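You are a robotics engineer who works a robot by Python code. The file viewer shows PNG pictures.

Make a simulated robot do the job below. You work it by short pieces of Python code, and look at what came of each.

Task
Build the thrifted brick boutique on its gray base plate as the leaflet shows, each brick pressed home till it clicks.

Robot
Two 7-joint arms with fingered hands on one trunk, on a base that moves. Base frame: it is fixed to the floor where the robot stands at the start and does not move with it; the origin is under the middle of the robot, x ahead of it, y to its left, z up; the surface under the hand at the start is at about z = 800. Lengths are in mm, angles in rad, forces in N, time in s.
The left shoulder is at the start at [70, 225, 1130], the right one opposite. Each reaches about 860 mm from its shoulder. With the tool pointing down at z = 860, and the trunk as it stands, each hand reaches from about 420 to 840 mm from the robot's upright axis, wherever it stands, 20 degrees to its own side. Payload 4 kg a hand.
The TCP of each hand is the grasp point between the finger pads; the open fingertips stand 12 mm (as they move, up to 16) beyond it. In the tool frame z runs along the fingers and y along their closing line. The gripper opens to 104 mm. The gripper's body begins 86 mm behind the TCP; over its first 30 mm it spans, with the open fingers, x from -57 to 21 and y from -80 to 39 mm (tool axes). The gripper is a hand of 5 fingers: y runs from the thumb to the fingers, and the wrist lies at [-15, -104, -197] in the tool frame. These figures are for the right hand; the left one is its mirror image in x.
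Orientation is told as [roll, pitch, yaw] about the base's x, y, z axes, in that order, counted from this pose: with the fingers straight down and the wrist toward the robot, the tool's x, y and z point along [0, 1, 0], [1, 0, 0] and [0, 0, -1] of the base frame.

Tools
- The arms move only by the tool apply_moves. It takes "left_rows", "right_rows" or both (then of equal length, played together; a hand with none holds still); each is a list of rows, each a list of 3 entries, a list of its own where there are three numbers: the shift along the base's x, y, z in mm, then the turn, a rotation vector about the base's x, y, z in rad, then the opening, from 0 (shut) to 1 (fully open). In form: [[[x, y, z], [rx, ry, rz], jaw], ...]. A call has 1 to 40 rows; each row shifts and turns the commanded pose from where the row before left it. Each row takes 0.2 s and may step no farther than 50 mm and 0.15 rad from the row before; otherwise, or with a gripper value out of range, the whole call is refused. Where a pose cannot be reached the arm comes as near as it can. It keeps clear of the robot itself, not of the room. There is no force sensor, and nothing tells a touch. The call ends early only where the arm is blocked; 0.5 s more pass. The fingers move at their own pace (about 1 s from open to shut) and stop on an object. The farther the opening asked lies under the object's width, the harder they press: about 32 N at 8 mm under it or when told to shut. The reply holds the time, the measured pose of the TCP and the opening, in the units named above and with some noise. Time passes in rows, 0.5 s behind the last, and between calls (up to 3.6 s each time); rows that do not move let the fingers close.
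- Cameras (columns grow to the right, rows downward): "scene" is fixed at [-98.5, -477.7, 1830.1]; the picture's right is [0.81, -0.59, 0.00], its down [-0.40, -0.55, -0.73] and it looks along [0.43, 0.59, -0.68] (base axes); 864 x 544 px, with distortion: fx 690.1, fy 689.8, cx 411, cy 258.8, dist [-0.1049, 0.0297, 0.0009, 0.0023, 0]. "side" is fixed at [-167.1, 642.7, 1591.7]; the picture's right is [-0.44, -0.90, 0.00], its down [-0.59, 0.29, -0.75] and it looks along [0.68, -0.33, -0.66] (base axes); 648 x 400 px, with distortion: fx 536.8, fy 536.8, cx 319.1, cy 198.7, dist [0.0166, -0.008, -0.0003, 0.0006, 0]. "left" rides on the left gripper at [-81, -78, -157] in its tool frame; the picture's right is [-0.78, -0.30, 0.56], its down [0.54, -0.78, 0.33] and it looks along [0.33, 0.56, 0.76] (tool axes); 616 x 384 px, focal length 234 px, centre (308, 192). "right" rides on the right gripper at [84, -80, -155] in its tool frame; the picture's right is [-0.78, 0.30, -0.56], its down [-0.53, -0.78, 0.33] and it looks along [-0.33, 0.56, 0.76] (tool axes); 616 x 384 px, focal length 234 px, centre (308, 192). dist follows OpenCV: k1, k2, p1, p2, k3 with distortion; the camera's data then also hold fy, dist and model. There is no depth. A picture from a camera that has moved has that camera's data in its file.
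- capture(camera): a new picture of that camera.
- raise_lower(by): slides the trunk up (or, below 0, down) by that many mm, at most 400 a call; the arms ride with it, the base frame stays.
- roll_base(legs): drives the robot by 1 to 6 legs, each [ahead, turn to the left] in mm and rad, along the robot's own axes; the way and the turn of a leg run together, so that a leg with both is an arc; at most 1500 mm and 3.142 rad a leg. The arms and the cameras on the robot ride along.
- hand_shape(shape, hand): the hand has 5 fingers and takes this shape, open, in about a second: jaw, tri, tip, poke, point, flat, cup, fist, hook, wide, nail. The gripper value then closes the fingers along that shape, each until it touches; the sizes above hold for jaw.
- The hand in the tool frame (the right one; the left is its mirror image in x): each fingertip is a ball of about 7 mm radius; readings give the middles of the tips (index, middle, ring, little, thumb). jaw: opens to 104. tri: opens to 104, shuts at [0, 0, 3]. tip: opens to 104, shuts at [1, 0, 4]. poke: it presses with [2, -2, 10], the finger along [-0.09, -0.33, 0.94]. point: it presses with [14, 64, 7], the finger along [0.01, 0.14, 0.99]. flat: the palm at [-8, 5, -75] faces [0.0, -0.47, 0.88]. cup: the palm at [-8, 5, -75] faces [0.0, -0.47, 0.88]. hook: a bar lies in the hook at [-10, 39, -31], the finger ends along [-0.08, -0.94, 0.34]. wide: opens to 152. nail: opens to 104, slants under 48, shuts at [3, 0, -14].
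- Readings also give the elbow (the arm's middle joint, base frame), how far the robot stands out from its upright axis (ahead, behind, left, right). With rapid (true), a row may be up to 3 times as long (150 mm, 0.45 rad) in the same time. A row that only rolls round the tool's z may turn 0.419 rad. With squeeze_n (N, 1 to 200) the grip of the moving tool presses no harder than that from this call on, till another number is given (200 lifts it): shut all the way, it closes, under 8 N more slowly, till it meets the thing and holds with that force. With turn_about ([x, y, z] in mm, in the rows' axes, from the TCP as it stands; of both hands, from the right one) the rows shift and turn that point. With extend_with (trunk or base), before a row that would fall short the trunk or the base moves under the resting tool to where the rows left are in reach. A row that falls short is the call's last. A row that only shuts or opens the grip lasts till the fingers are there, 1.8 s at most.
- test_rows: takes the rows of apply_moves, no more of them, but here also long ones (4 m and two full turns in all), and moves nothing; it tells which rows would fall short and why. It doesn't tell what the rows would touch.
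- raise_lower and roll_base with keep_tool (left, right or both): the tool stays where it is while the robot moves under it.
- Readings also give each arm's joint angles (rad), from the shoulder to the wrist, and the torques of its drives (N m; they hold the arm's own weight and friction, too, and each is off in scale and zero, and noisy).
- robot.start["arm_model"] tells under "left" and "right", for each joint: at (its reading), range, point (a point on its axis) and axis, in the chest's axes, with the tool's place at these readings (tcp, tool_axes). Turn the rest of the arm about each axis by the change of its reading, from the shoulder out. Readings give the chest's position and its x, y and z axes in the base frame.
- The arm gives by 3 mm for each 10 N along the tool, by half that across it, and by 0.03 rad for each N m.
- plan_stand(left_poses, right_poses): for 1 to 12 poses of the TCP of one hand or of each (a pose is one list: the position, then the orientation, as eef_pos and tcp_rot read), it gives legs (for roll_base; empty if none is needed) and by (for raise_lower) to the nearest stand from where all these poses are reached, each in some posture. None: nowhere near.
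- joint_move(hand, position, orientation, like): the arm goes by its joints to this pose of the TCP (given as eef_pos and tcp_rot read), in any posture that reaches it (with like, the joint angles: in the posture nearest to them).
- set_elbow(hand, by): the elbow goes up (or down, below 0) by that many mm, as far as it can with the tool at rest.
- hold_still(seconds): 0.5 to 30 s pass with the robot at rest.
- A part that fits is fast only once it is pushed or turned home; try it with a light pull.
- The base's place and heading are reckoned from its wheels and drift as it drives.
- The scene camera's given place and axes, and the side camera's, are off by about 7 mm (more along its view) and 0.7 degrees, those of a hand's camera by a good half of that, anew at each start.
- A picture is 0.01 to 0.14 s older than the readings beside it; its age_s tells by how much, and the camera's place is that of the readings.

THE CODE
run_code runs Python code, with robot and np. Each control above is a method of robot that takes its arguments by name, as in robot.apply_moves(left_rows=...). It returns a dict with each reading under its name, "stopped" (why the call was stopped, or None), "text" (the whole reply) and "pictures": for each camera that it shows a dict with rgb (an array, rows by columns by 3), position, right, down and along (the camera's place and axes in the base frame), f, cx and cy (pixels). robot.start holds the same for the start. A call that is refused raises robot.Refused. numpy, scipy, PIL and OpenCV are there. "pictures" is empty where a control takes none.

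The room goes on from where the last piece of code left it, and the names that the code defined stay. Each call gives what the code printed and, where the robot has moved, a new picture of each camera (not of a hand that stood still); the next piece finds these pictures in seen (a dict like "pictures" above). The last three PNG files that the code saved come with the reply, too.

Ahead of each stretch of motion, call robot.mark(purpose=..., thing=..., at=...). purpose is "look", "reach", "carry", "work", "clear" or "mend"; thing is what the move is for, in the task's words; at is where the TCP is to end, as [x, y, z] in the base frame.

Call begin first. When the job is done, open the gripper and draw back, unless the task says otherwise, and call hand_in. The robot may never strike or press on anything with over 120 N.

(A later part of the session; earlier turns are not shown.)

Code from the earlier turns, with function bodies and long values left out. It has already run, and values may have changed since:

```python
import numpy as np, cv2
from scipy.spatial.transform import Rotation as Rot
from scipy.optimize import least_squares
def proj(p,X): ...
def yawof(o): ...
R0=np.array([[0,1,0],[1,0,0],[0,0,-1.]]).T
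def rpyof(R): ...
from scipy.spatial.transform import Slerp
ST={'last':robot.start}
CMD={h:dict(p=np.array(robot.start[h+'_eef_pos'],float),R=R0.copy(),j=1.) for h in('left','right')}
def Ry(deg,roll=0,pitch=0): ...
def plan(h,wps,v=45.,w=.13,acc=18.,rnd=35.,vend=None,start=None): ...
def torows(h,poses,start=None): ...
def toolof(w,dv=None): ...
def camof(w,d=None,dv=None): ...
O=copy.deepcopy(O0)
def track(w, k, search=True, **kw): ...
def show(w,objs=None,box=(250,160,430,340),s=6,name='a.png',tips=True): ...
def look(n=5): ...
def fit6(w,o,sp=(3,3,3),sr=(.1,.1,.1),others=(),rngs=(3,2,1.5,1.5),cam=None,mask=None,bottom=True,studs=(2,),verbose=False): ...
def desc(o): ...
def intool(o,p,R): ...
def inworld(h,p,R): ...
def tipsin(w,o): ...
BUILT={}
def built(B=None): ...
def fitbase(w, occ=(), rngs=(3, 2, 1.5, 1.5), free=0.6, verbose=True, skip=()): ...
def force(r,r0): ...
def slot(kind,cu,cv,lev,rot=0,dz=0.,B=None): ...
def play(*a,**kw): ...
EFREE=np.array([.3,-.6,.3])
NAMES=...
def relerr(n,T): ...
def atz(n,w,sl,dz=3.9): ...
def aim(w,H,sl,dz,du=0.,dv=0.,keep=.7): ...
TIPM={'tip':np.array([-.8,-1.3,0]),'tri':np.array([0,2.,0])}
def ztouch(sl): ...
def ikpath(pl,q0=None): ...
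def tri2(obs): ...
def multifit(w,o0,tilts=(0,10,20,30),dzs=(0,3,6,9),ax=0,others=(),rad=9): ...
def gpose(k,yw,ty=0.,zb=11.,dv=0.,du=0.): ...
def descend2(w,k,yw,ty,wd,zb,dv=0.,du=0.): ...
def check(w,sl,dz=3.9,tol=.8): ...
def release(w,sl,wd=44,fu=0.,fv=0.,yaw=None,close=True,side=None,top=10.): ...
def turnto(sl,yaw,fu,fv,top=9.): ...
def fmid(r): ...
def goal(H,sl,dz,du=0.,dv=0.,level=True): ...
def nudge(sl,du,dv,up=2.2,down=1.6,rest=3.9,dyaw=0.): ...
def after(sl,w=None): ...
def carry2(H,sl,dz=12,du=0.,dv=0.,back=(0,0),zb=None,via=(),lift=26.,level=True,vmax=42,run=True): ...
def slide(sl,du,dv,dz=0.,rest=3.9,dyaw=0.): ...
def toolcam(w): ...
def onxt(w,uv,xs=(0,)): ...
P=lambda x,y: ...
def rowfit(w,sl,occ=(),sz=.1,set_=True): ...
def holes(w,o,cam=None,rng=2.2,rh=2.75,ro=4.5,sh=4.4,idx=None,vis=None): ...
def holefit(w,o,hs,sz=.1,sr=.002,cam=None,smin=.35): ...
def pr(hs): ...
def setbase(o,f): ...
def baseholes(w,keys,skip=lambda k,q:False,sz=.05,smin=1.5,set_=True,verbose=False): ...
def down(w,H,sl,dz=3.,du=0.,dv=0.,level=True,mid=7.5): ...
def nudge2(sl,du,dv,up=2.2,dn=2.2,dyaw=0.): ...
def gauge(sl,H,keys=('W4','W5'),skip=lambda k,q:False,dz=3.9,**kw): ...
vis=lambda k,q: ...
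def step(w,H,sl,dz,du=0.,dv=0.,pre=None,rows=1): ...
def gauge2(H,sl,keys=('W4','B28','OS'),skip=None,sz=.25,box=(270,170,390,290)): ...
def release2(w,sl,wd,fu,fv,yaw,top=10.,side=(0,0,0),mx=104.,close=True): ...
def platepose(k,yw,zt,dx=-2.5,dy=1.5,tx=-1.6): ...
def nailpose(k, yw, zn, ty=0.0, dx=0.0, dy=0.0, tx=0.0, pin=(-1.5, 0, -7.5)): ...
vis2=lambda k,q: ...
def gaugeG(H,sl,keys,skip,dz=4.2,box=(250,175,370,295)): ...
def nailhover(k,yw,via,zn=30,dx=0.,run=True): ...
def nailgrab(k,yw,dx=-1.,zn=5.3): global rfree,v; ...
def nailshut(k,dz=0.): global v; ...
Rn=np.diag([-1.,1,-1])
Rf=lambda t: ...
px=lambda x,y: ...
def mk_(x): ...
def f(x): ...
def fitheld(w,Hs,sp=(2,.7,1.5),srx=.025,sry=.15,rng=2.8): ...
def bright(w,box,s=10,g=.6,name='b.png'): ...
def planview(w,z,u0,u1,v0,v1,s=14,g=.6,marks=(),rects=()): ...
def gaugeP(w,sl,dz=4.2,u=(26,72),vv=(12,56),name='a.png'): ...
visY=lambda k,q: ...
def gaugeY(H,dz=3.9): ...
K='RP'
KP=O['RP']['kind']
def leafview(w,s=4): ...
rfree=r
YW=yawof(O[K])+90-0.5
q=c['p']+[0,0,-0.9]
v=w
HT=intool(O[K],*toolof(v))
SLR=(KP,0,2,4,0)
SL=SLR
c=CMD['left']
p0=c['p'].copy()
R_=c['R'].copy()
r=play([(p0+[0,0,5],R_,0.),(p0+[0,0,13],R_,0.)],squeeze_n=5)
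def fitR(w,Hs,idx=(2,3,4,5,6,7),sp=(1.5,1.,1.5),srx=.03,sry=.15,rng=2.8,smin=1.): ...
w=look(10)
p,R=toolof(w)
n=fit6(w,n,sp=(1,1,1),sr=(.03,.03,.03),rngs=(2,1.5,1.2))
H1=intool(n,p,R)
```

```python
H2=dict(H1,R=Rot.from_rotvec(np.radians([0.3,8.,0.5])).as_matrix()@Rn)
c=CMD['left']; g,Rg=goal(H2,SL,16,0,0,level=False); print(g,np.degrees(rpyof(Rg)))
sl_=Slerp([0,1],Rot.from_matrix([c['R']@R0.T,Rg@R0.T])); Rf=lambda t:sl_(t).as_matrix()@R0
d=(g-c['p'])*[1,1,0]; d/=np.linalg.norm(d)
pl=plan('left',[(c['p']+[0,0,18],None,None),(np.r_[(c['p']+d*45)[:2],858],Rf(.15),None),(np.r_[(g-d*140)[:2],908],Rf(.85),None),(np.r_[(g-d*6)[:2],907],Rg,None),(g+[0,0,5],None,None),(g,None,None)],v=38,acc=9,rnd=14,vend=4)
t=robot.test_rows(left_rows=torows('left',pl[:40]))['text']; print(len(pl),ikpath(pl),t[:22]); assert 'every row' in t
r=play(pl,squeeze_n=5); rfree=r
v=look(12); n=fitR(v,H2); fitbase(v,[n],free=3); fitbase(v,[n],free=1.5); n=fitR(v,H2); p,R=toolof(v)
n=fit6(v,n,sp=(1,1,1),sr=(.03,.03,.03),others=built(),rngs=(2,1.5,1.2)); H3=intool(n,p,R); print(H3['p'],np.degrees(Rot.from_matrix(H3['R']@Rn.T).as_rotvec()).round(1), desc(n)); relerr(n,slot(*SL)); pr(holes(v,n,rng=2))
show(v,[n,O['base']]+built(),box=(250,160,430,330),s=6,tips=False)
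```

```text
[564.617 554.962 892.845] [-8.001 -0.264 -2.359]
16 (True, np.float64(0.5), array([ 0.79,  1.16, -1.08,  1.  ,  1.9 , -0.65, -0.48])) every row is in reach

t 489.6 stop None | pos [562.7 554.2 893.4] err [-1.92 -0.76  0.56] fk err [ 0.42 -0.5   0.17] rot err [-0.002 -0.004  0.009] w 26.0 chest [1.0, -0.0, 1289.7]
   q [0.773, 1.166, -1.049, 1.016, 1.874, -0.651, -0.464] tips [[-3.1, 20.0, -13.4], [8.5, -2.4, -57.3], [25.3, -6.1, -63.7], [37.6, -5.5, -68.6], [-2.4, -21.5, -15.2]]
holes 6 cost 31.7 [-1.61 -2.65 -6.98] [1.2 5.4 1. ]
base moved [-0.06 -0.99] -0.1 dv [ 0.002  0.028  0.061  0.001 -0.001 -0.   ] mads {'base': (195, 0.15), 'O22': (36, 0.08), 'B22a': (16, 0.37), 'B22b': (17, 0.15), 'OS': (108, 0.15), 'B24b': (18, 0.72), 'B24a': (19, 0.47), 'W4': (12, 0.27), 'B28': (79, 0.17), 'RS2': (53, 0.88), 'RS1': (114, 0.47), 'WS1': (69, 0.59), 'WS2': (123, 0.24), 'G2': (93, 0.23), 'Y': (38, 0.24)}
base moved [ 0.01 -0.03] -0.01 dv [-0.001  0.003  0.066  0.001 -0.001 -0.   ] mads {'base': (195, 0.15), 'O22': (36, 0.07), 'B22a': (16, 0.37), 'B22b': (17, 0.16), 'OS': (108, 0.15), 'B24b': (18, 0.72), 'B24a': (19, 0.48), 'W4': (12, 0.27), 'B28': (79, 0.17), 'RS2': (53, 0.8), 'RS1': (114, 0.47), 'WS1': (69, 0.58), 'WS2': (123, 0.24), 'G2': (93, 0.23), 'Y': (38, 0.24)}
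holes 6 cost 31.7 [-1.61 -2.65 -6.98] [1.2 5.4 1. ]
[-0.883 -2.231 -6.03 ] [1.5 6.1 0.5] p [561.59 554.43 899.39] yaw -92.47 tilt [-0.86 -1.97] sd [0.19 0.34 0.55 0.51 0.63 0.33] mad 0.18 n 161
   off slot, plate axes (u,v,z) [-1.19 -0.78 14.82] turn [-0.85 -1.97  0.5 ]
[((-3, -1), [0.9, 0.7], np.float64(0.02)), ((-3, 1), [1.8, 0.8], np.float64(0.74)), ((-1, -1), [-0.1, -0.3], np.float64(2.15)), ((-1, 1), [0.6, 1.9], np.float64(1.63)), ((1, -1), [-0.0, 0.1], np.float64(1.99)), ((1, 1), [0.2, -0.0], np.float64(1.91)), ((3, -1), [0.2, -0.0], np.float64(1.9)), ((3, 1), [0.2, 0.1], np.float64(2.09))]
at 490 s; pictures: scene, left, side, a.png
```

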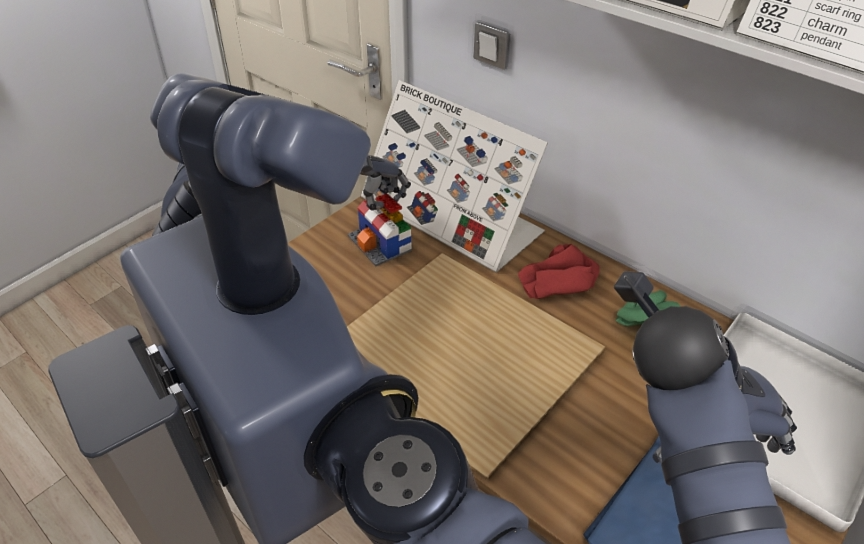

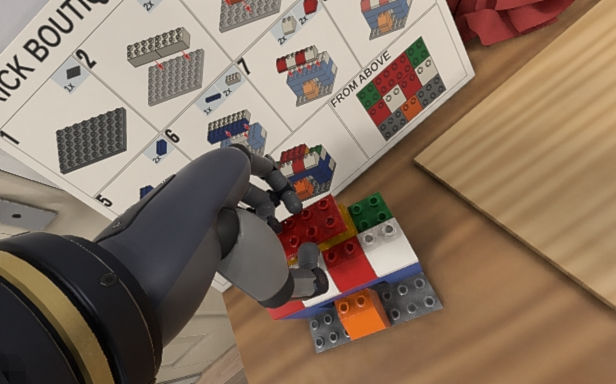

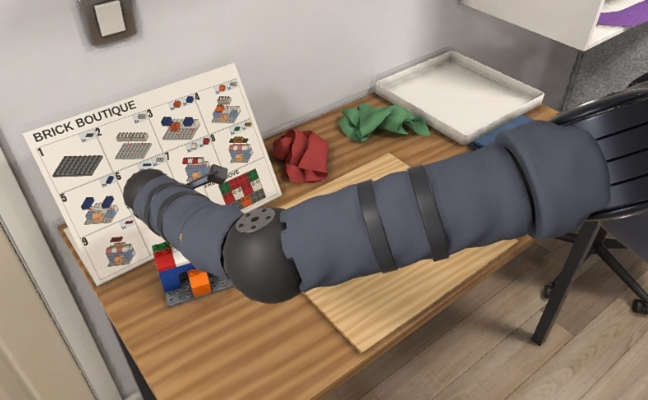

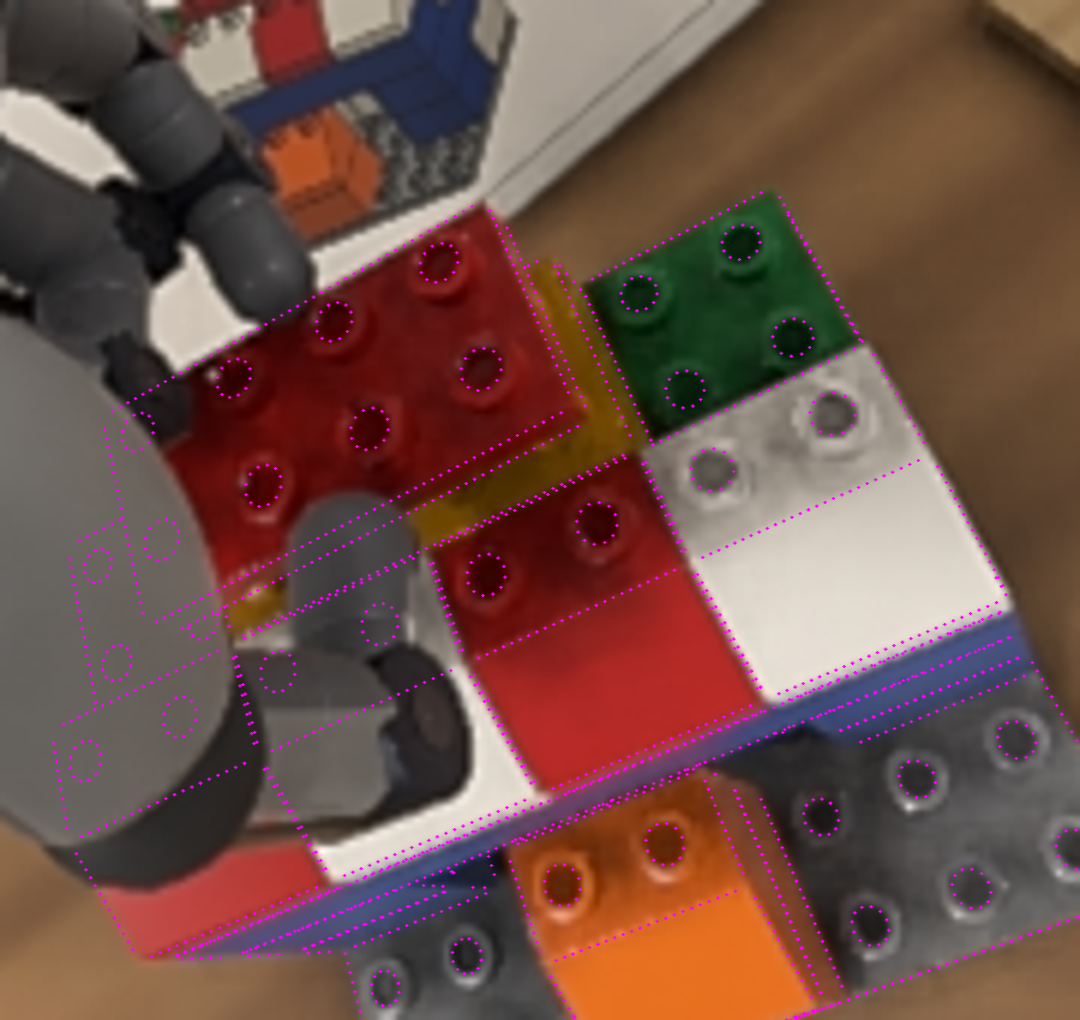

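```python
visR=lambda k,q:False
baseholes(v,['G2','WS2','RS1'],skip=visR,verbose=True,smin=1.0,sz=.3)
n=fitR(v,H3,idx=(2,4,5,6,7),sp=(1,1,1)); relerr(n,slot(*SL)); p,R=toolof(v); H4=intool(n,p,R)
rv4=Rot.from_matrix(H4['R']@Rn.T).as_rotvec(); H4['R']=Rot.from_rotvec(rv4*[.5,1,1]).as_matrix()@Rn
g,Rg=aim(v,H4,SL,4.2,keep=1.); print(g,np.degrees(rpyof(Rg)),CMD['left']['p'], toolof(v)[0]-CMD['left']['p'])
```

```text
shift [ 0.08 -0.33 -0.11] rms 0.152 7
base [530.02 554.81 800.68] -92.86
[((7, 3), [-0.1, -0.0], np.float64(2.74)), ((5, 3), [-2.1, -0.3], np.float64(2.2)), ((7, 5), [-0.1, 0.1], np.float64(3.0)), ((5, 5), [0.1, -0.1], np.float64(2.16)), ((5, 1), [-0.1, -0.0], np.float64(2.78)), ((7, 1), [-0.0, -0.0], np.float64(3.34)), ((1, 1), [-0.0, -0.1], np.float64(1.95)), ((3, 1), [0.3, 0.1], np.float64(2.18))]
  shift [ 0.01 -0.01 -0.07] rms 0.136 7
base [530.01 554.8  800.68] -92.84
holes 5 cost 3.6 [-1.4  -2.73 -6.72] [1.8 5.7 0.5]
   off slot, plate axes (u,v,z) [-0.77 -0.93 15.57] turn [-1.23 -2.39  0.41]
[565.568 554.398 881.52 ] [-5.629 -0.615 -2.861] [564.617 554.962 892.845] [-0.734 -0.573  0.476]
at 490 s; pictures: none, as the robot has not moved
```

```python
r=down(v,H4,SL,dz=3.9,level=False,mid=8.)
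def gaugeR(H,dz=4.1,held_=True):
    w=look(14); p,R=toolof(w); oh=inworld(H,p,R) if held_ else slot(*SL,dz=dz); fitbase(w,[oh],free=1.5); baseholes(w,['G2','WS2','RS1'],skip=lambda k,q:k=='G2' and q['s'][1]<32 and q['s'][0]<48,verbose=True,smin=1.0,sz=.3)
    if held_:
        p,R=toolof(w); print('by hand'); relerr(inworld(H,p,R),slot(*SL)); n=fitR(w,H,idx=(2,4,5,6,7),sp=(1,1,1)); relerr(n,slot(*SL))
    else: n=slot(*SL,dz=dz)
    n=fit6(w,n,sp=(1,1,.8),sr=(.03,.03,.03),others=built(),rngs=(2,1.5,1.2)); print(desc(n)); relerr(n,slot(*SL)); atz(n,w,SL,dz)
    gaugeP(w,SL,dz=dz,u=(-22,42),vv=(8,56)); return w,n
v,n=gaugeR(H4)
```

```text
t 490.7 stop None | pos [566.  554.  883.7] err [ 0.43 -0.4   2.48] fk err [ 0.75 -0.13  1.35] rot err [-0.006 -0.001  0.011] w 26.5 chest [0.6, -0.5, 1289.7]
   q [0.766, 1.154, -1.063, 1.019, 1.831, -0.611, -0.452] tips [[-2.8, 19.4, -12.5], [8.5, -2.4, -57.3], [25.2, -4.7, -64.1], [37.6, -5.5, -68.6], [-1.3, -22.7, -15.4]]
force [-0.1 -0.4  2.1]
base moved [0.55 0.45] -0.17 dv [-0.061 -0.051 -0.044  0.001 -0.002  0.   ] mads {'base': (196, 0.16), 'W1': (17, 0.25), 'O22': (39, 0.12), 'B22a': (35, 0.36), 'B22b': (19, 0.39), 'OS': (113, 0.18), 'B24b': (58, 0.32), 'B24a': (20, 0.45), 'W4': (21, 0.9), 'B28': (103, 0.14), 'RS2': (55, 0.46), 'RS1': (116, 0.45), 'WS1': (61, 0.32), 'WS2': (132, 0.28), 'G2': (96, 0.25), 'Y': (37, 0.62)}
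  shift [-0.01 -0.29 -0.06] rms 0.209 7
base [530.27 555.28 800.68] -92.88
[((7, 3), [-0.2, -0.0], np.float64(2.4)), ((7, 5), [-0.0, -0.0], np.float64(2.35)), ((5, 5), [0.1, -0.0], np.float64(2.02)), ((5, 1), [-0.2, -0.0], np.float64(3.08)), ((7, 1), [-0.1, -0.0], np.float64(3.21)), ((1, 1), [0.6, -0.2], np.float64(1.65)), ((3, 1), [0.1, -0.0], np.float64(2.14))]
  shift [-0.04  0.09 -0.15] rms 0.235 7
base [530.36 555.31 800.68] -92.95
by hand
   off slot, plate axes (u,v,z) [0.55 0.67 5.2 ] turn [-0.12 -0.2   0.21]
holes 5 cost 37.4 [-1.19 -3.74 -7.48] [-1.1  4.9  3. ]
   off slot, plate axes (u,v,z) [ 0.28 -0.35  5.92] turn [ 2.   -0.96 -2.2 ]
p [562.56 553.73 889.64] yaw -95.43 tilt [1.58 0.1 ] sd [0.24 0.29 0.5  0.52 0.73 0.36] mad 0.28 n 165
   off slot, plate axes (u,v,z) [-0.07  0.23  5.07] turn [ 1.58  0.06 -2.48]
   if it rests at 4.1 : [-0.48  0.74  4.1 ]
[((-3, -1), [0.6, 0.1], np.float64(0.03)), ((-3, 1), [2.4, 0.7], np.float64(1.14)), ((-1, -1), [-1.0, 0.4], np.float64(2.26)), ((-1, 1), [-0.0, 0.8], np.float64(1.66)), ((1, -1), [-0.9, -0.3], np.float64(2.5)), ((1, 1), [-0.2, 0.1], np.float64(1.67)), ((3, -1), [-0.5, -0.8], np.float64(1.92)), ((3, 1), [-0.3, 2.3], np.float64(1.99))]
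at 491 s; pictures: scene, left, side, a.png
```

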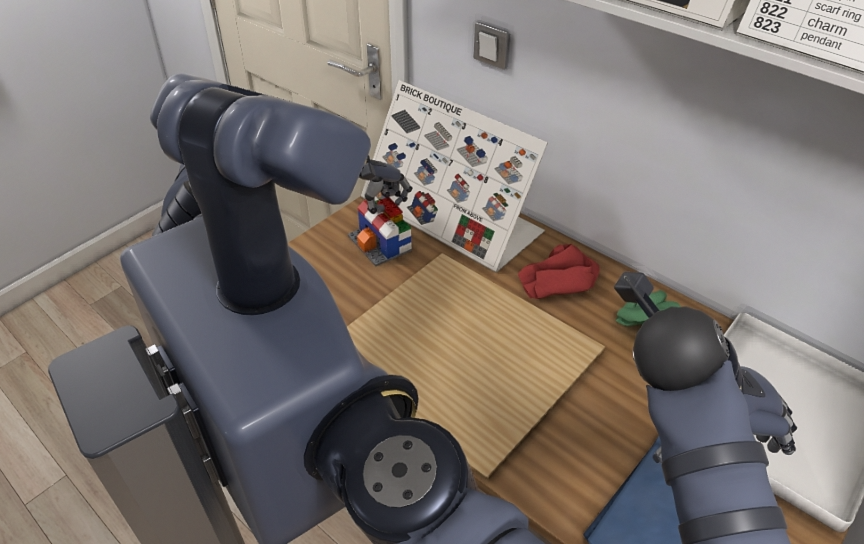

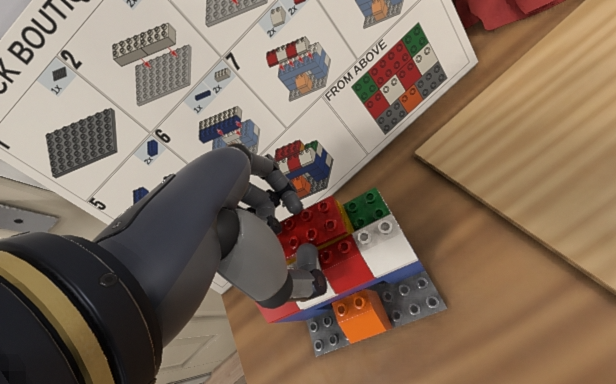

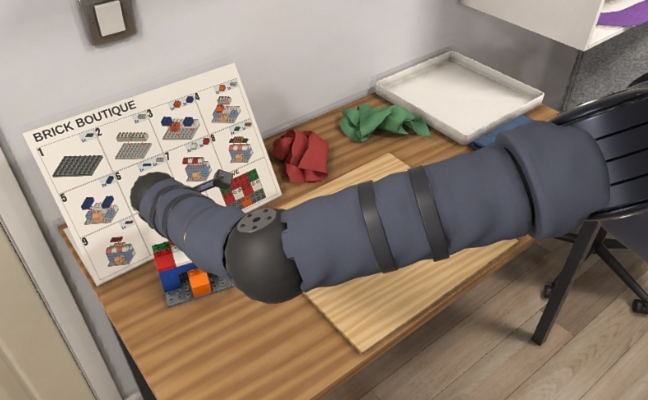

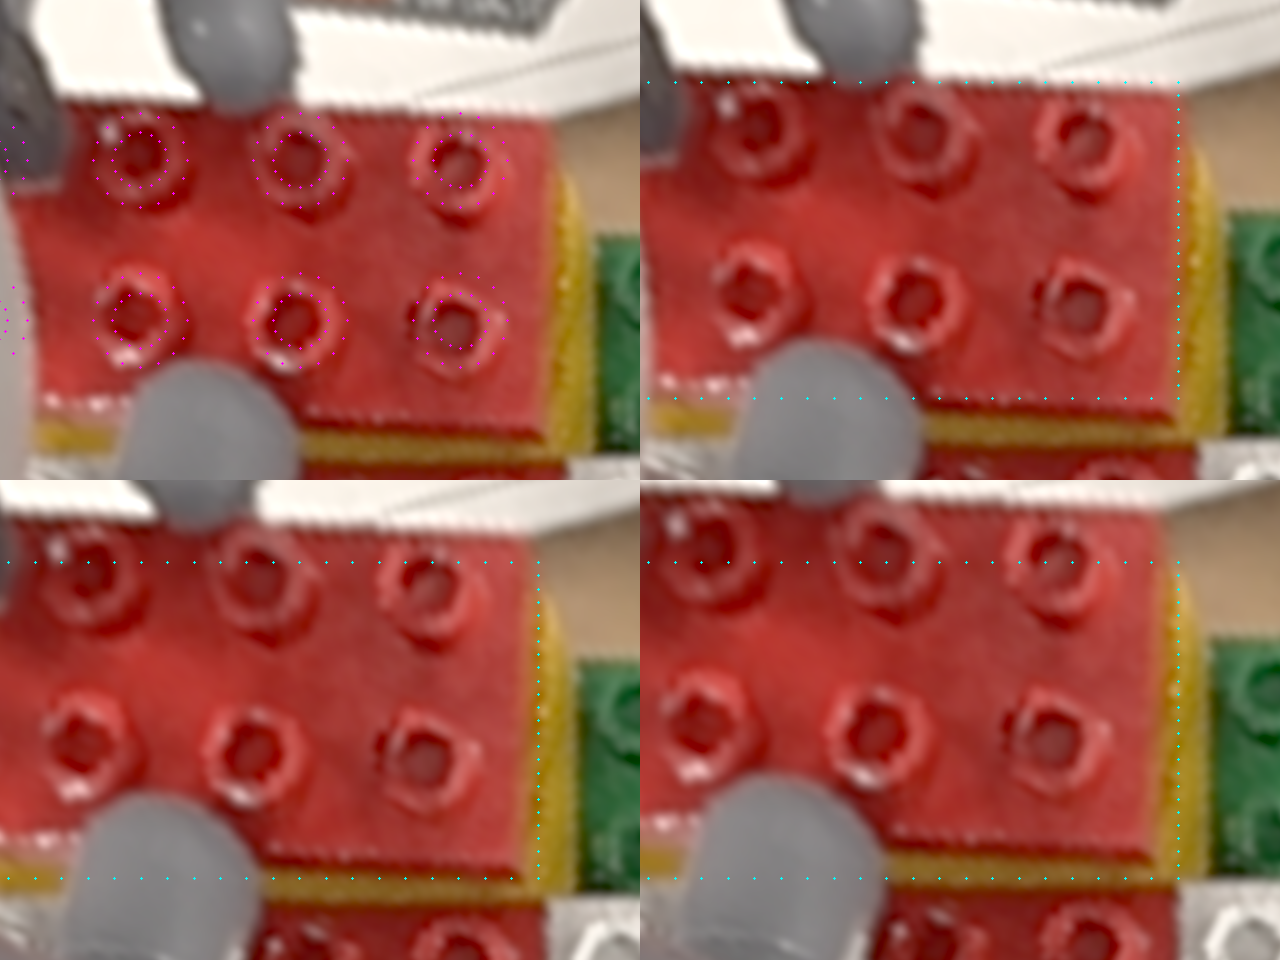

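```python
p,R=toolof(v); H5=intool(n,p,R)
r=nudge2(SL,0.45,-0.3,up=2.0,dn=1.6,dyaw=2.3)
v,n=gaugeR(H5)
```

```text
t 491.5 stop None | pos [564.9 554.2 882.5] err [-0.35  0.24  0.88] fk err [ 0.21 -0.06  0.71] rot err [-0.005 -0.     0.006] w 26.2 chest [0.6, -0.5, 1289.7]
   q [0.768, 1.166, -1.082, 1.047, 1.789, -0.585, -0.368] tips [[-2.8, 18.8, -13.8], [8.5, -2.4, -57.3], [25.2, -4.7, -64.1], [37.6, -5.5, -68.6], [-1.3, -22.7, -15.4]]
force [-1.2 -0.6  3.1]
base moved [0.32 0.33] -0.17 dv [-0.035 -0.036 -0.075  0.001 -0.003  0.   ] mads {'base': (196, 0.19), 'W1': (17, 0.57), 'O22': (37, 0.12), 'B22a': (35, 0.55), 'B22b': (19, 0.3), 'OS': (113, 0.22), 'B24b': (58, 0.71), 'B24a': (20, 0.51), 'W4': (21, 0.73), 'B28': (102, 0.15), 'RS2': (46, 0.36), 'RS1': (114, 0.45), 'WS1': (58, 0.59), 'WS2': (131, 0.3), 'G2': (96, 0.22), 'Y': (36, 0.52)}
  shift [ 0.24 -0.34 -0.09] rms 0.19 7
base [530.33 555.42 800.68] -92.92
[((7, 3), [-0.2, -0.2], np.float64(2.65)), ((7, 5), [-0.0, 0.2], np.float64(3.1)), ((5, 5), [0.3, -0.2], np.float64(1.92)), ((5, 1), [-0.1, -0.0], np.float64(3.36)), ((7, 1), [-0.2, -0.1], np.float64(3.24)), ((1, 1), [0.2, -0.2], np.float64(1.24)), ((3, 1), [0.1, 0.1], np.float64(1.44))]
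  shift [-0.03  0.03 -0.12] rms 0.216 7
base [530.36 555.45 800.68] -92.96
by hand
   off slot, plate axes (u,v,z) [ 0.33 -0.49  4.9 ] turn [ 1.56  0.1  -0.44]
holes 5 cost 4.3 [-0.55 -3.5  -6.19] [-1.   5.4  2.3]
   off slot, plate axes (u,v,z) [ 0.19 -0.83  4.41] turn [ 1.84 -0.39  0.53]
p [562.15 553.83 888.51] yaw -93.03 tilt [2.52 0.04] sd [0.22 0.28 0.49 0.54 0.71 0.34] mad 0.20 n 166
   off slot, plate axes (u,v,z) [-0.01 -0.17  3.94] turn [ 2.52  0.04 -0.07]
   if it rests at 4.1 : [ 0.06 -0.26  4.1 ]
[((-3, -1), [0.7, 1.2], np.float64(0.02)), ((-3, 1), [2.0, 1.5], np.float64(1.25)), ((-1, -1), [0.2, -1.3], np.float64(2.37)), ((-1, 1), [0.3, 2.4], np.float64(1.93)), ((1, -1), [-0.0, -1.0], np.float64(2.42)), ((1, 1), [-0.1, -0.6], np.float64(1.58)), ((3, -1), [0.2, -0.9], np.float64(1.91)), ((3, 1), [-0.4, -0.6], np.float64(2.23))]
at 492 s; pictures: scene, side, a.png
```

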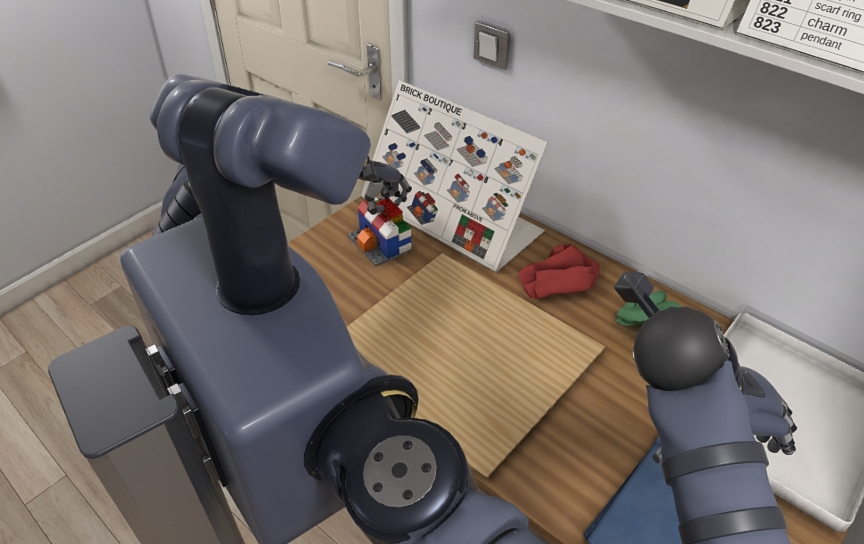

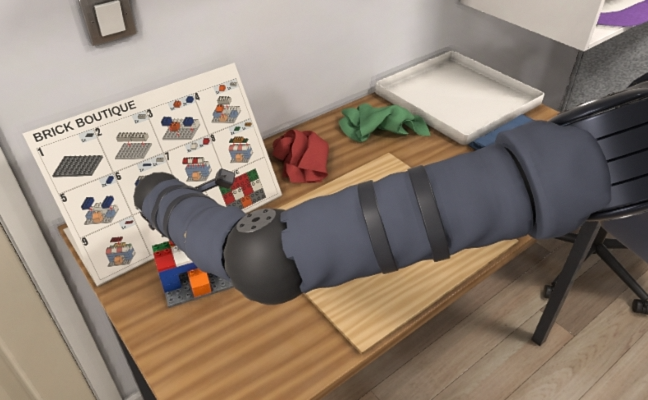

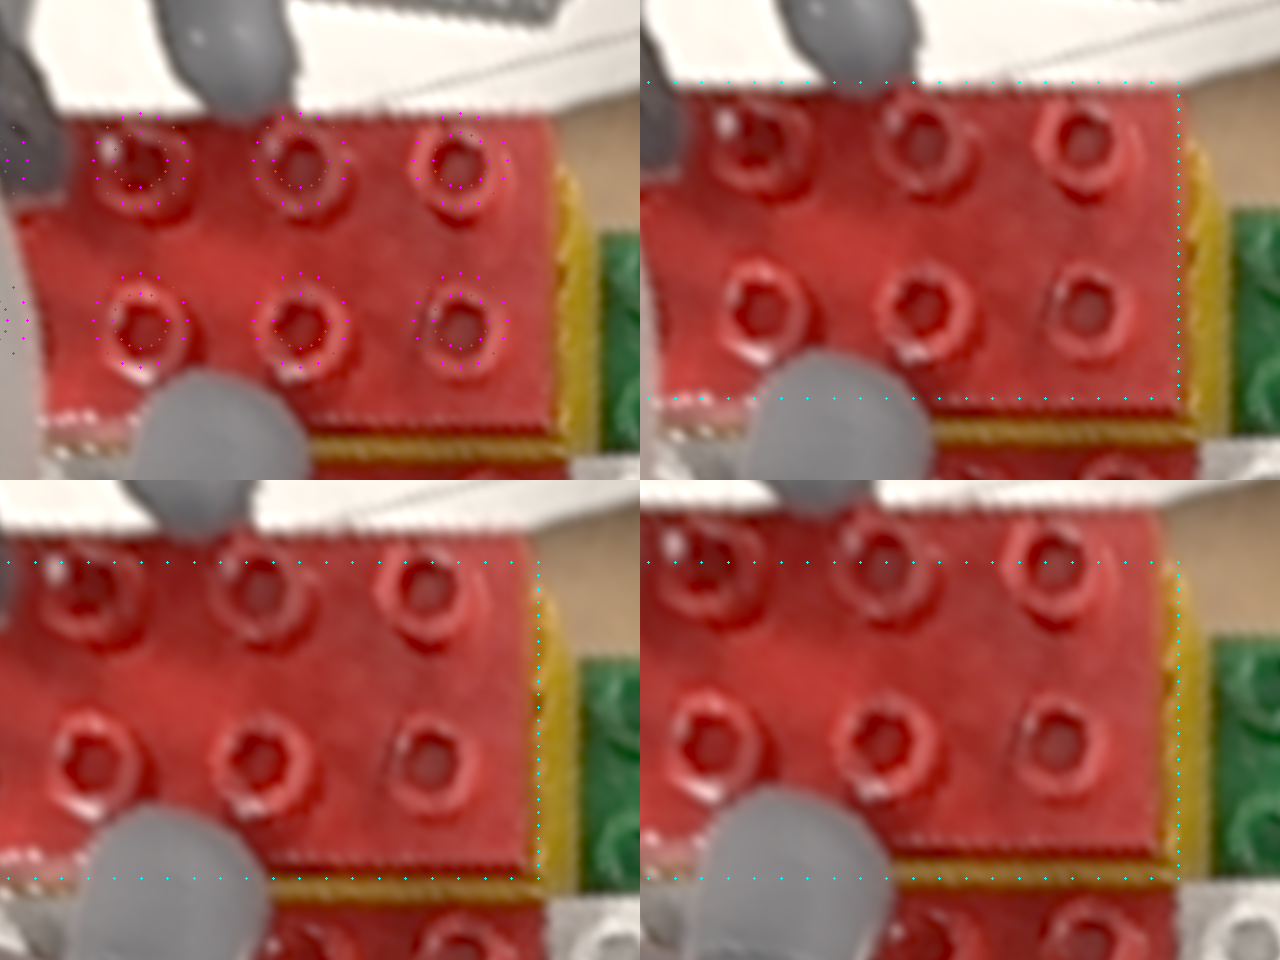

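```python
c=CMD['left']; j=38/104; T=slot(*SL); Rp=Ry(-3.)
q=T['p']+O['base']['R']@[0,6,0]-Rp@TIPM['tri']-EFREE*[1,2,0]; q[2]=ztouch(SL)+10; print(q,c['p'])
robot.mark(purpose='clear',thing=NAMES[K],at=[float(a) for a in q])
ps=[(c['p']+[0,0,.3],c['R'],j),(c['p']+[0,0,.8],c['R'],j),(c['p']+[0,0,2.],c['R'],j)]
ps+=plan('left',[(c['p']+[0,0,14],None,j),(q,Rp,j)],v=16,acc=8,rnd=4,start=dict(p=ps[-1][0],R=c['R'],j=j))
t=robot.test_rows(left_rows=torows('left',ps))['text']; print(len(ps),t[:21]); assert 'every row' in t
r=play(ps,squeeze_n=5)
v,n=gaugeR(None,dz=4.0,held_=False); pr(holes(v,slot(*BUILT['WS1'])))
```

```text
[565.397 554.43  915.223] [565.246 553.964 881.62 ]
7 every row is in reach
t 493.9 stop None | pos [563.9 554.  915.7] err [-1.5  -0.43  0.48] fk err [ 0.22 -0.29  0.19] rot err [ 0.006 -0.     0.009] w 37.0 chest [0.8, -0.1, 1289.7]
   q [0.841, 1.234, -1.129, 1.19, 1.573, -0.611, -0.197] tips [[-1.8, 26.2, -12.8], [8.5, -4.0, -46.8], [24.8, -7.9, -54.9], [36.7, -7.9, -62.0], [-1.7, -28.2, -13.9]]
base moved [ 0.03 -0.07] -0.23 dv [-0.003  0.008 -0.184  0.    -0.002  0.   ] mads {'base': (188, 0.17), 'W1': (15, 0.19), 'O22': (33, 0.1), 'B22a': (32, 0.32), 'B22b': (16, 0.46), 'OS': (102, 0.2), 'B24b': (54, 0.7), 'B24a': (17, 1.25), 'W4': (18, 0.53), 'B28': (89, 0.14), 'RS2': (51, 0.6), 'RS1': (106, 0.4), 'WS1': (77, 0.25), 'WS2': (116, 0.31), 'G2': (91, 0.18), 'G1': (1, 0.1), 'Y': (40, 0.58)}
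  shift [ 0.03 -0.1  -0.02] rms 0.133 7
base [530.29 555.36 800.68] -93.23
[((7, 3), [-0.2, -0.2], np.float64(2.44)), ((7, 5), [0.1, 0.1], np.float64(2.33)), ((5, 5), [-0.0, -0.1], np.float64(2.29)), ((5, 1), [-0.1, -0.0], np.float64(3.68)), ((7, 1), [-0.1, -0.0], np.float64(3.75)), ((1, 1), [-0.0, -0.1], np.float64(2.57)), ((3, 1), [-0.0, -0.0], np.float64(2.37))]
  shift [-0.01 -0.01  0.01] rms 0.115 7
base [530.28 555.37 800.68] -93.25
p [562.02 553.48 888.32] yaw -93.02 tilt [ 2.78 -0.32] sd [0.23 0.23 0.46 0.56 0.42 0.2 ] mad 0.15 n 222
   off slot, plate axes (u,v,z) [ 0.09 -0.2   3.74] turn [ 2.79 -0.32  0.24]
   if it rests at 4.0 : [ 0.21 -0.31  4.  ]
[((-3, -1), [1.0, -0.2], np.float64(0.27)), ((-3, 1), [0.1, -0.8], np.float64(3.04)), ((-1, -1), [0.6, -0.7], np.float64(2.17)), ((-1, 1), [-0.2, -0.6], np.float64(2.76)), ((1, -1), [0.2, -1.1], np.float64(3.0)), ((1, 1), [-0.2, -0.7], np.float64(3.19)), ((3, -1), [0.3, -0.7], np.float64(2.53)), ((3, 1), [-0.2, -0.7], np.float64(2.84))]
[((-1, 1), [0.9, -2.0], np.float64(0.96)), ((1, 1), [-0.0, -0.1], np.float64(3.69))]
at 494 s; pictures: scene, left, side, a.png
```

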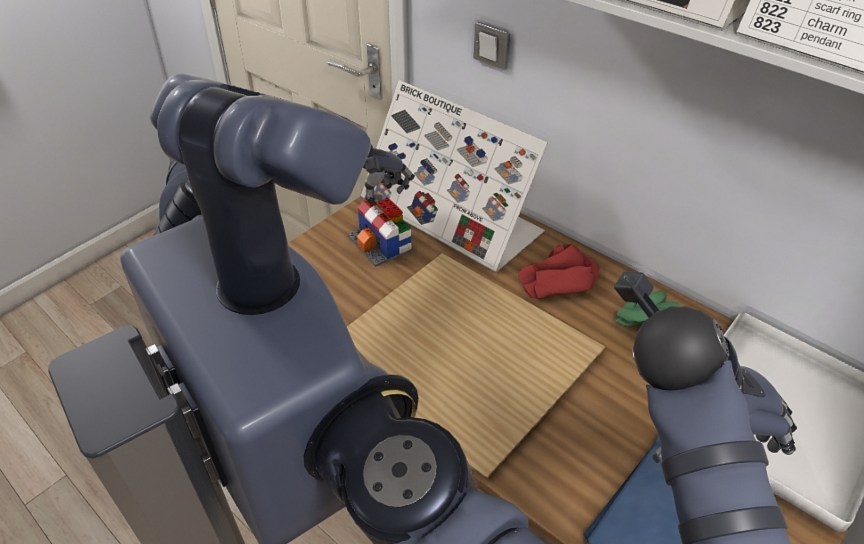

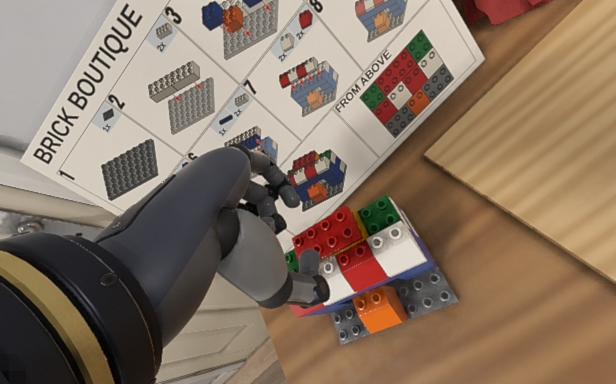

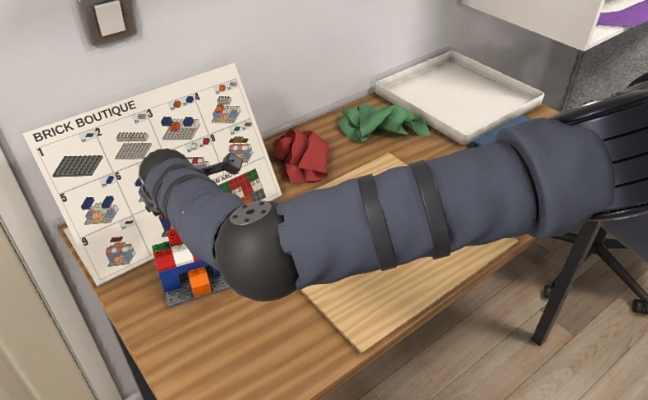

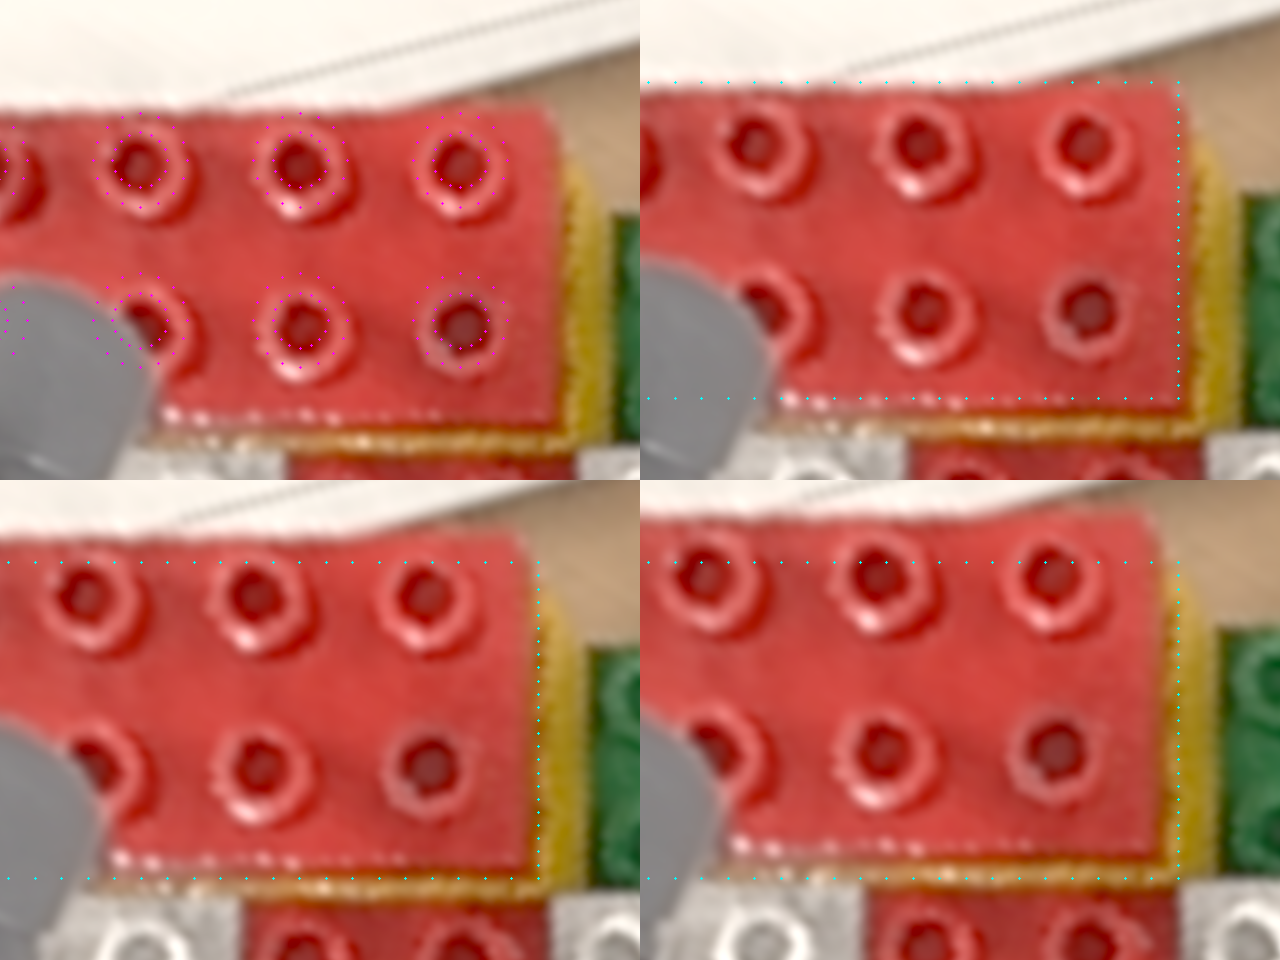

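```python
T=slot(*SL); q=T['p']+O['base']['R']@[0,6,0]-Rp@TIPM['tri']-EFREE*[1,2,0]; q[2]=ztouch(SL)+8
robot.mark(purpose='work',thing=NAMES[K],at=[float(q[0]),float(q[1]),float(ztouch(SL))])
r=robot.hand_shape(shape='tri',hand='left'); ST['last']=r; CMD['left']['j']=1.
c=CMD['left']
r=play([(c['p'],c['R'],0.),(q,Rp,0.)],squeeze_n=14); rfree=r
v=look(12); Ro=slot(*SL,dz=4.); fitbase(v,[Ro],free=1.5); Ro=slot(*SL,dz=4.); print(tipsin(v,Ro)); pr(holes(v,Ro)); show(v,[Ro],box=(255,170,395,310),s=7)
```

```text
t 500.5 stop None | pos [564.1 554.2 912.7] err [-1.2   0.04 -0.52] fk err [ 0.08 -1.19 -0.32] rot err [0.004 0.001 0.009] w 15.5 chest [0.9, -0.1, 1289.7]
   q [0.838, 1.23, -1.129, 1.187, 1.574, -0.611, -0.199] tips [[-7.6, 46.6, 3.9], [7.9, 4.3, 5.2], [24.8, -7.9, -54.9], [36.7, -7.9, -62.0], [0.0, -4.5, 3.4]]
base moved [-0.04 -0.16] 0.14 dv [ 0.004  0.018  0.608  0.001 -0.003 -0.   ] mads {'base': (188, 0.14), 'W1': (16, 0.18), 'O22': (34, 0.13), 'B22a': (32, 0.12), 'B22b': (16, 0.24), 'OS': (103, 0.2), 'B24b': (54, 0.2), 'B24a': (17, 1.25), 'W4': (18, 0.5), 'B28': (89, 0.12), 'RS2': (92, 0.29), 'RS1': (106, 0.38), 'WS1': (99, 0.17), 'WS2': (118, 0.33), 'G2': (92, 0.18), 'G1': (1, 0.27), 'Y': (49, 0.5)}
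[[7.1, 49.4, 21.3], [-7.9, 6.9, 20.0], [0.1, -1.8, 21.8]]
[((-3, -1), [0.4, -1.3], np.float64(3.56)), ((-3, 1), [-1.9, -1.1], np.float64(0.65)), ((-1, -1), [0.4, -1.5], np.float64(1.86)), ((-1, 1), [-0.0, 2.2], np.float64(1.85)), ((1, -1), [0.3, -1.2], np.float64(2.27)), ((1, 1), [0.2, -0.8], np.float64(1.76)), ((3, -1), [0.1, -1.1], np.float64(2.54)), ((3, 1), [0.1, -0.7], np.float64(2.29))]
at 501 s; pictures: scene, left, side, a.png
```

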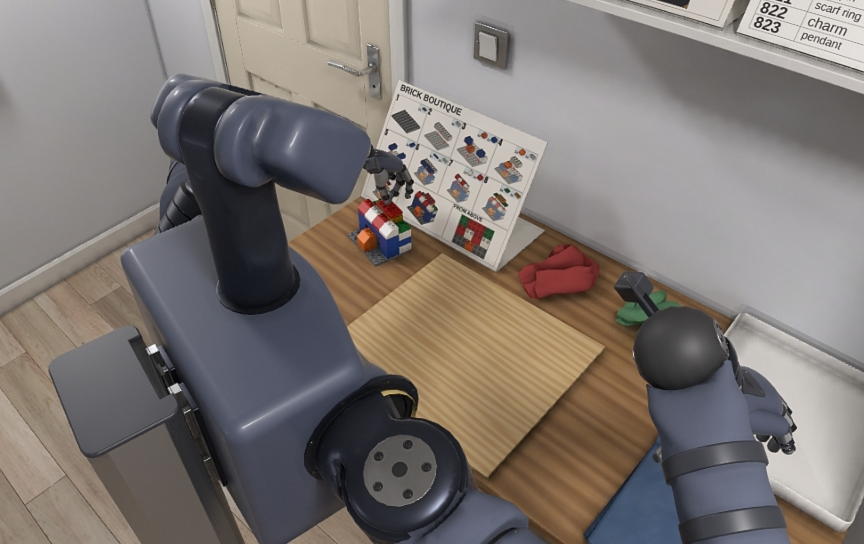

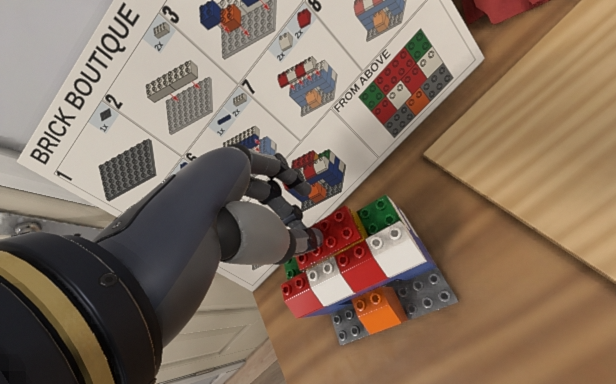

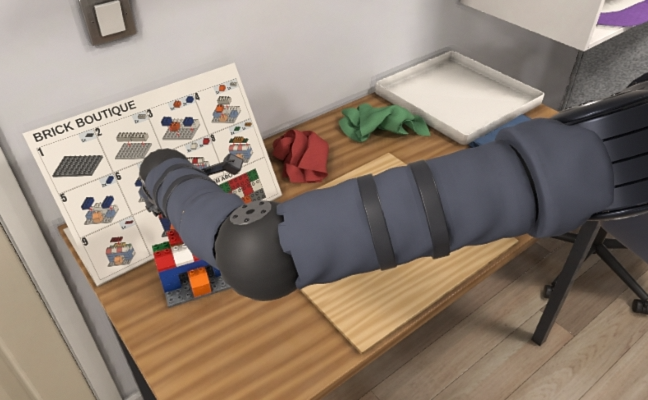

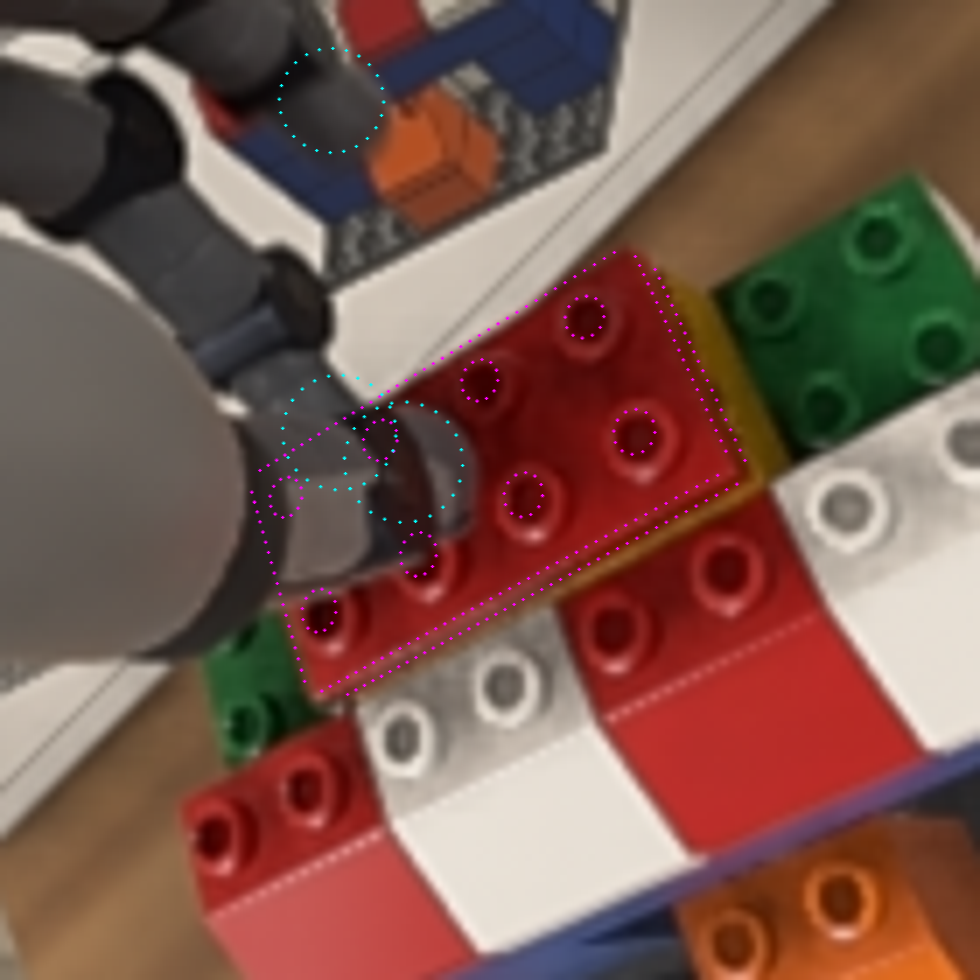

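```python
c=CMD['left']
r=play([(c['p'],c['R'],0.)],squeeze_n=14); rfree=r
```

```text
t 502.5 stop None | pos [564.5 554.3 912.7] err [-0.8   0.14 -0.52] fk err [ 0.03 -0.1  -0.43] rot err [0.004 0.001 0.009] w 0.0 chest [1.0, -0.0, 1289.7]
   q [0.838, 1.23, -1.129, 1.185, 1.574, -0.611, -0.201] tips [[-8.1, 16.0, 4.5], [7.8, 4.3, 4.1], [24.8, -7.9, -54.9], [36.7, -7.9, -62.0], [-0.5, -5.4, 3.9]]
at 503 s; pictures: scene, left, side
```

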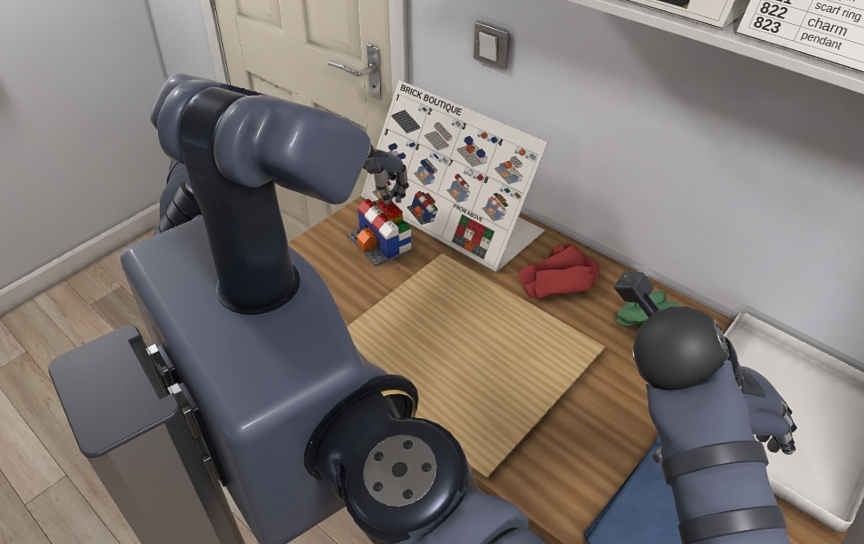

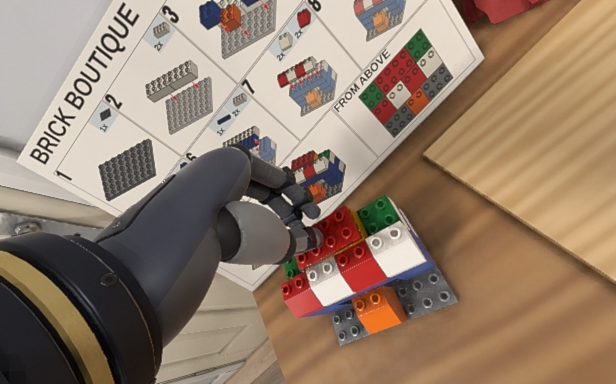

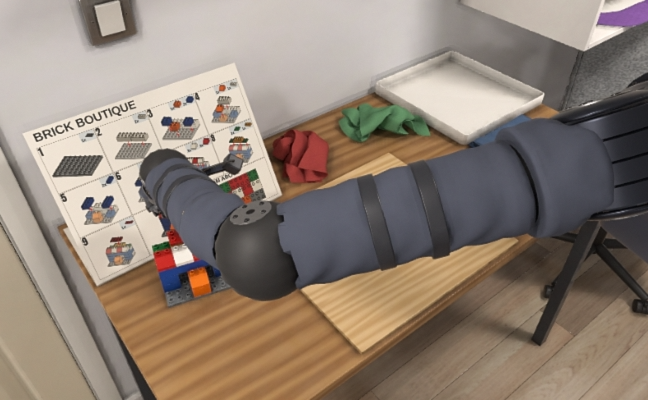

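```python
c=CMD['left']; q=c['p']+O['base']['R']@[0,1.2,-2.]
r=play([(q,c['R'],0.)],squeeze_n=14); rfree=r
v=look(12); Ro=slot(*SL,dz=4.); fitbase(v,[Ro],free=1.5); Ro=slot(*SL,dz=4.); print(tipsin(v,Ro)); pr(holes(v,Ro))
```

```text
t 503.2 stop None | pos [568.  554.8 911.1] err [ 1.5   0.71 -0.12] fk err [1.05 0.32 0.21] rot err [0.002 0.002 0.008] w 0.0 chest [1.1, -0.0, 1289.7]
   q [0.838, 1.222, -1.127, 1.173, 1.578, -0.609, -0.209] tips [[-8.9, 6.3, 4.4], [7.8, 4.3, 4.1], [24.8, -7.9, -54.9], [36.7, -7.9, -62.0], [-0.4, -4.4, 4.0]]
base moved [0.64 0.02] 0.0 dv [-0.072 -0.002 -0.099  0.002 -0.003  0.   ] mads {'base': (190, 0.17), 'W1': (16, 0.14), 'O22': (35, 0.11), 'B22a': (33, 0.18), 'B22b': (16, 0.23), 'OS': (103, 0.2), 'B24b': (54, 0.38), 'B24a': (17, 1.25), 'W4': (18, 0.49), 'B28': (91, 0.12), 'RS2': (93, 0.34), 'RS1': (108, 0.38), 'WS1': (101, 0.22), 'WS2': (120, 0.31), 'G2': (93, 0.21), 'G1': (1, 0.15), 'Y': (50, 0.54)}
[[8.5, 10.7, 18.4], [-8.2, 8.5, 18.7], [0.1, -0.1, 18.8]]
[((-3, -1), [0.4, -1.2], np.float64(3.31)), ((-3, 1), [-1.9, 1.1], np.float64(0.81)), ((-1, -1), [0.3, -1.5], np.float64(2.74)), ((-1, 1), [2.1, 0.6], np.float64(0.78)), ((1, -1), [0.2, -1.2], np.float64(2.49)), ((1, 1), [0.2, -1.5], np.float64(0.67)), ((3, -1), [0.2, -1.2], np.float64(2.25)), ((3, 1), [0.1, -0.8], np.float64(1.73))]
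at 503 s; pictures: scene, side
```

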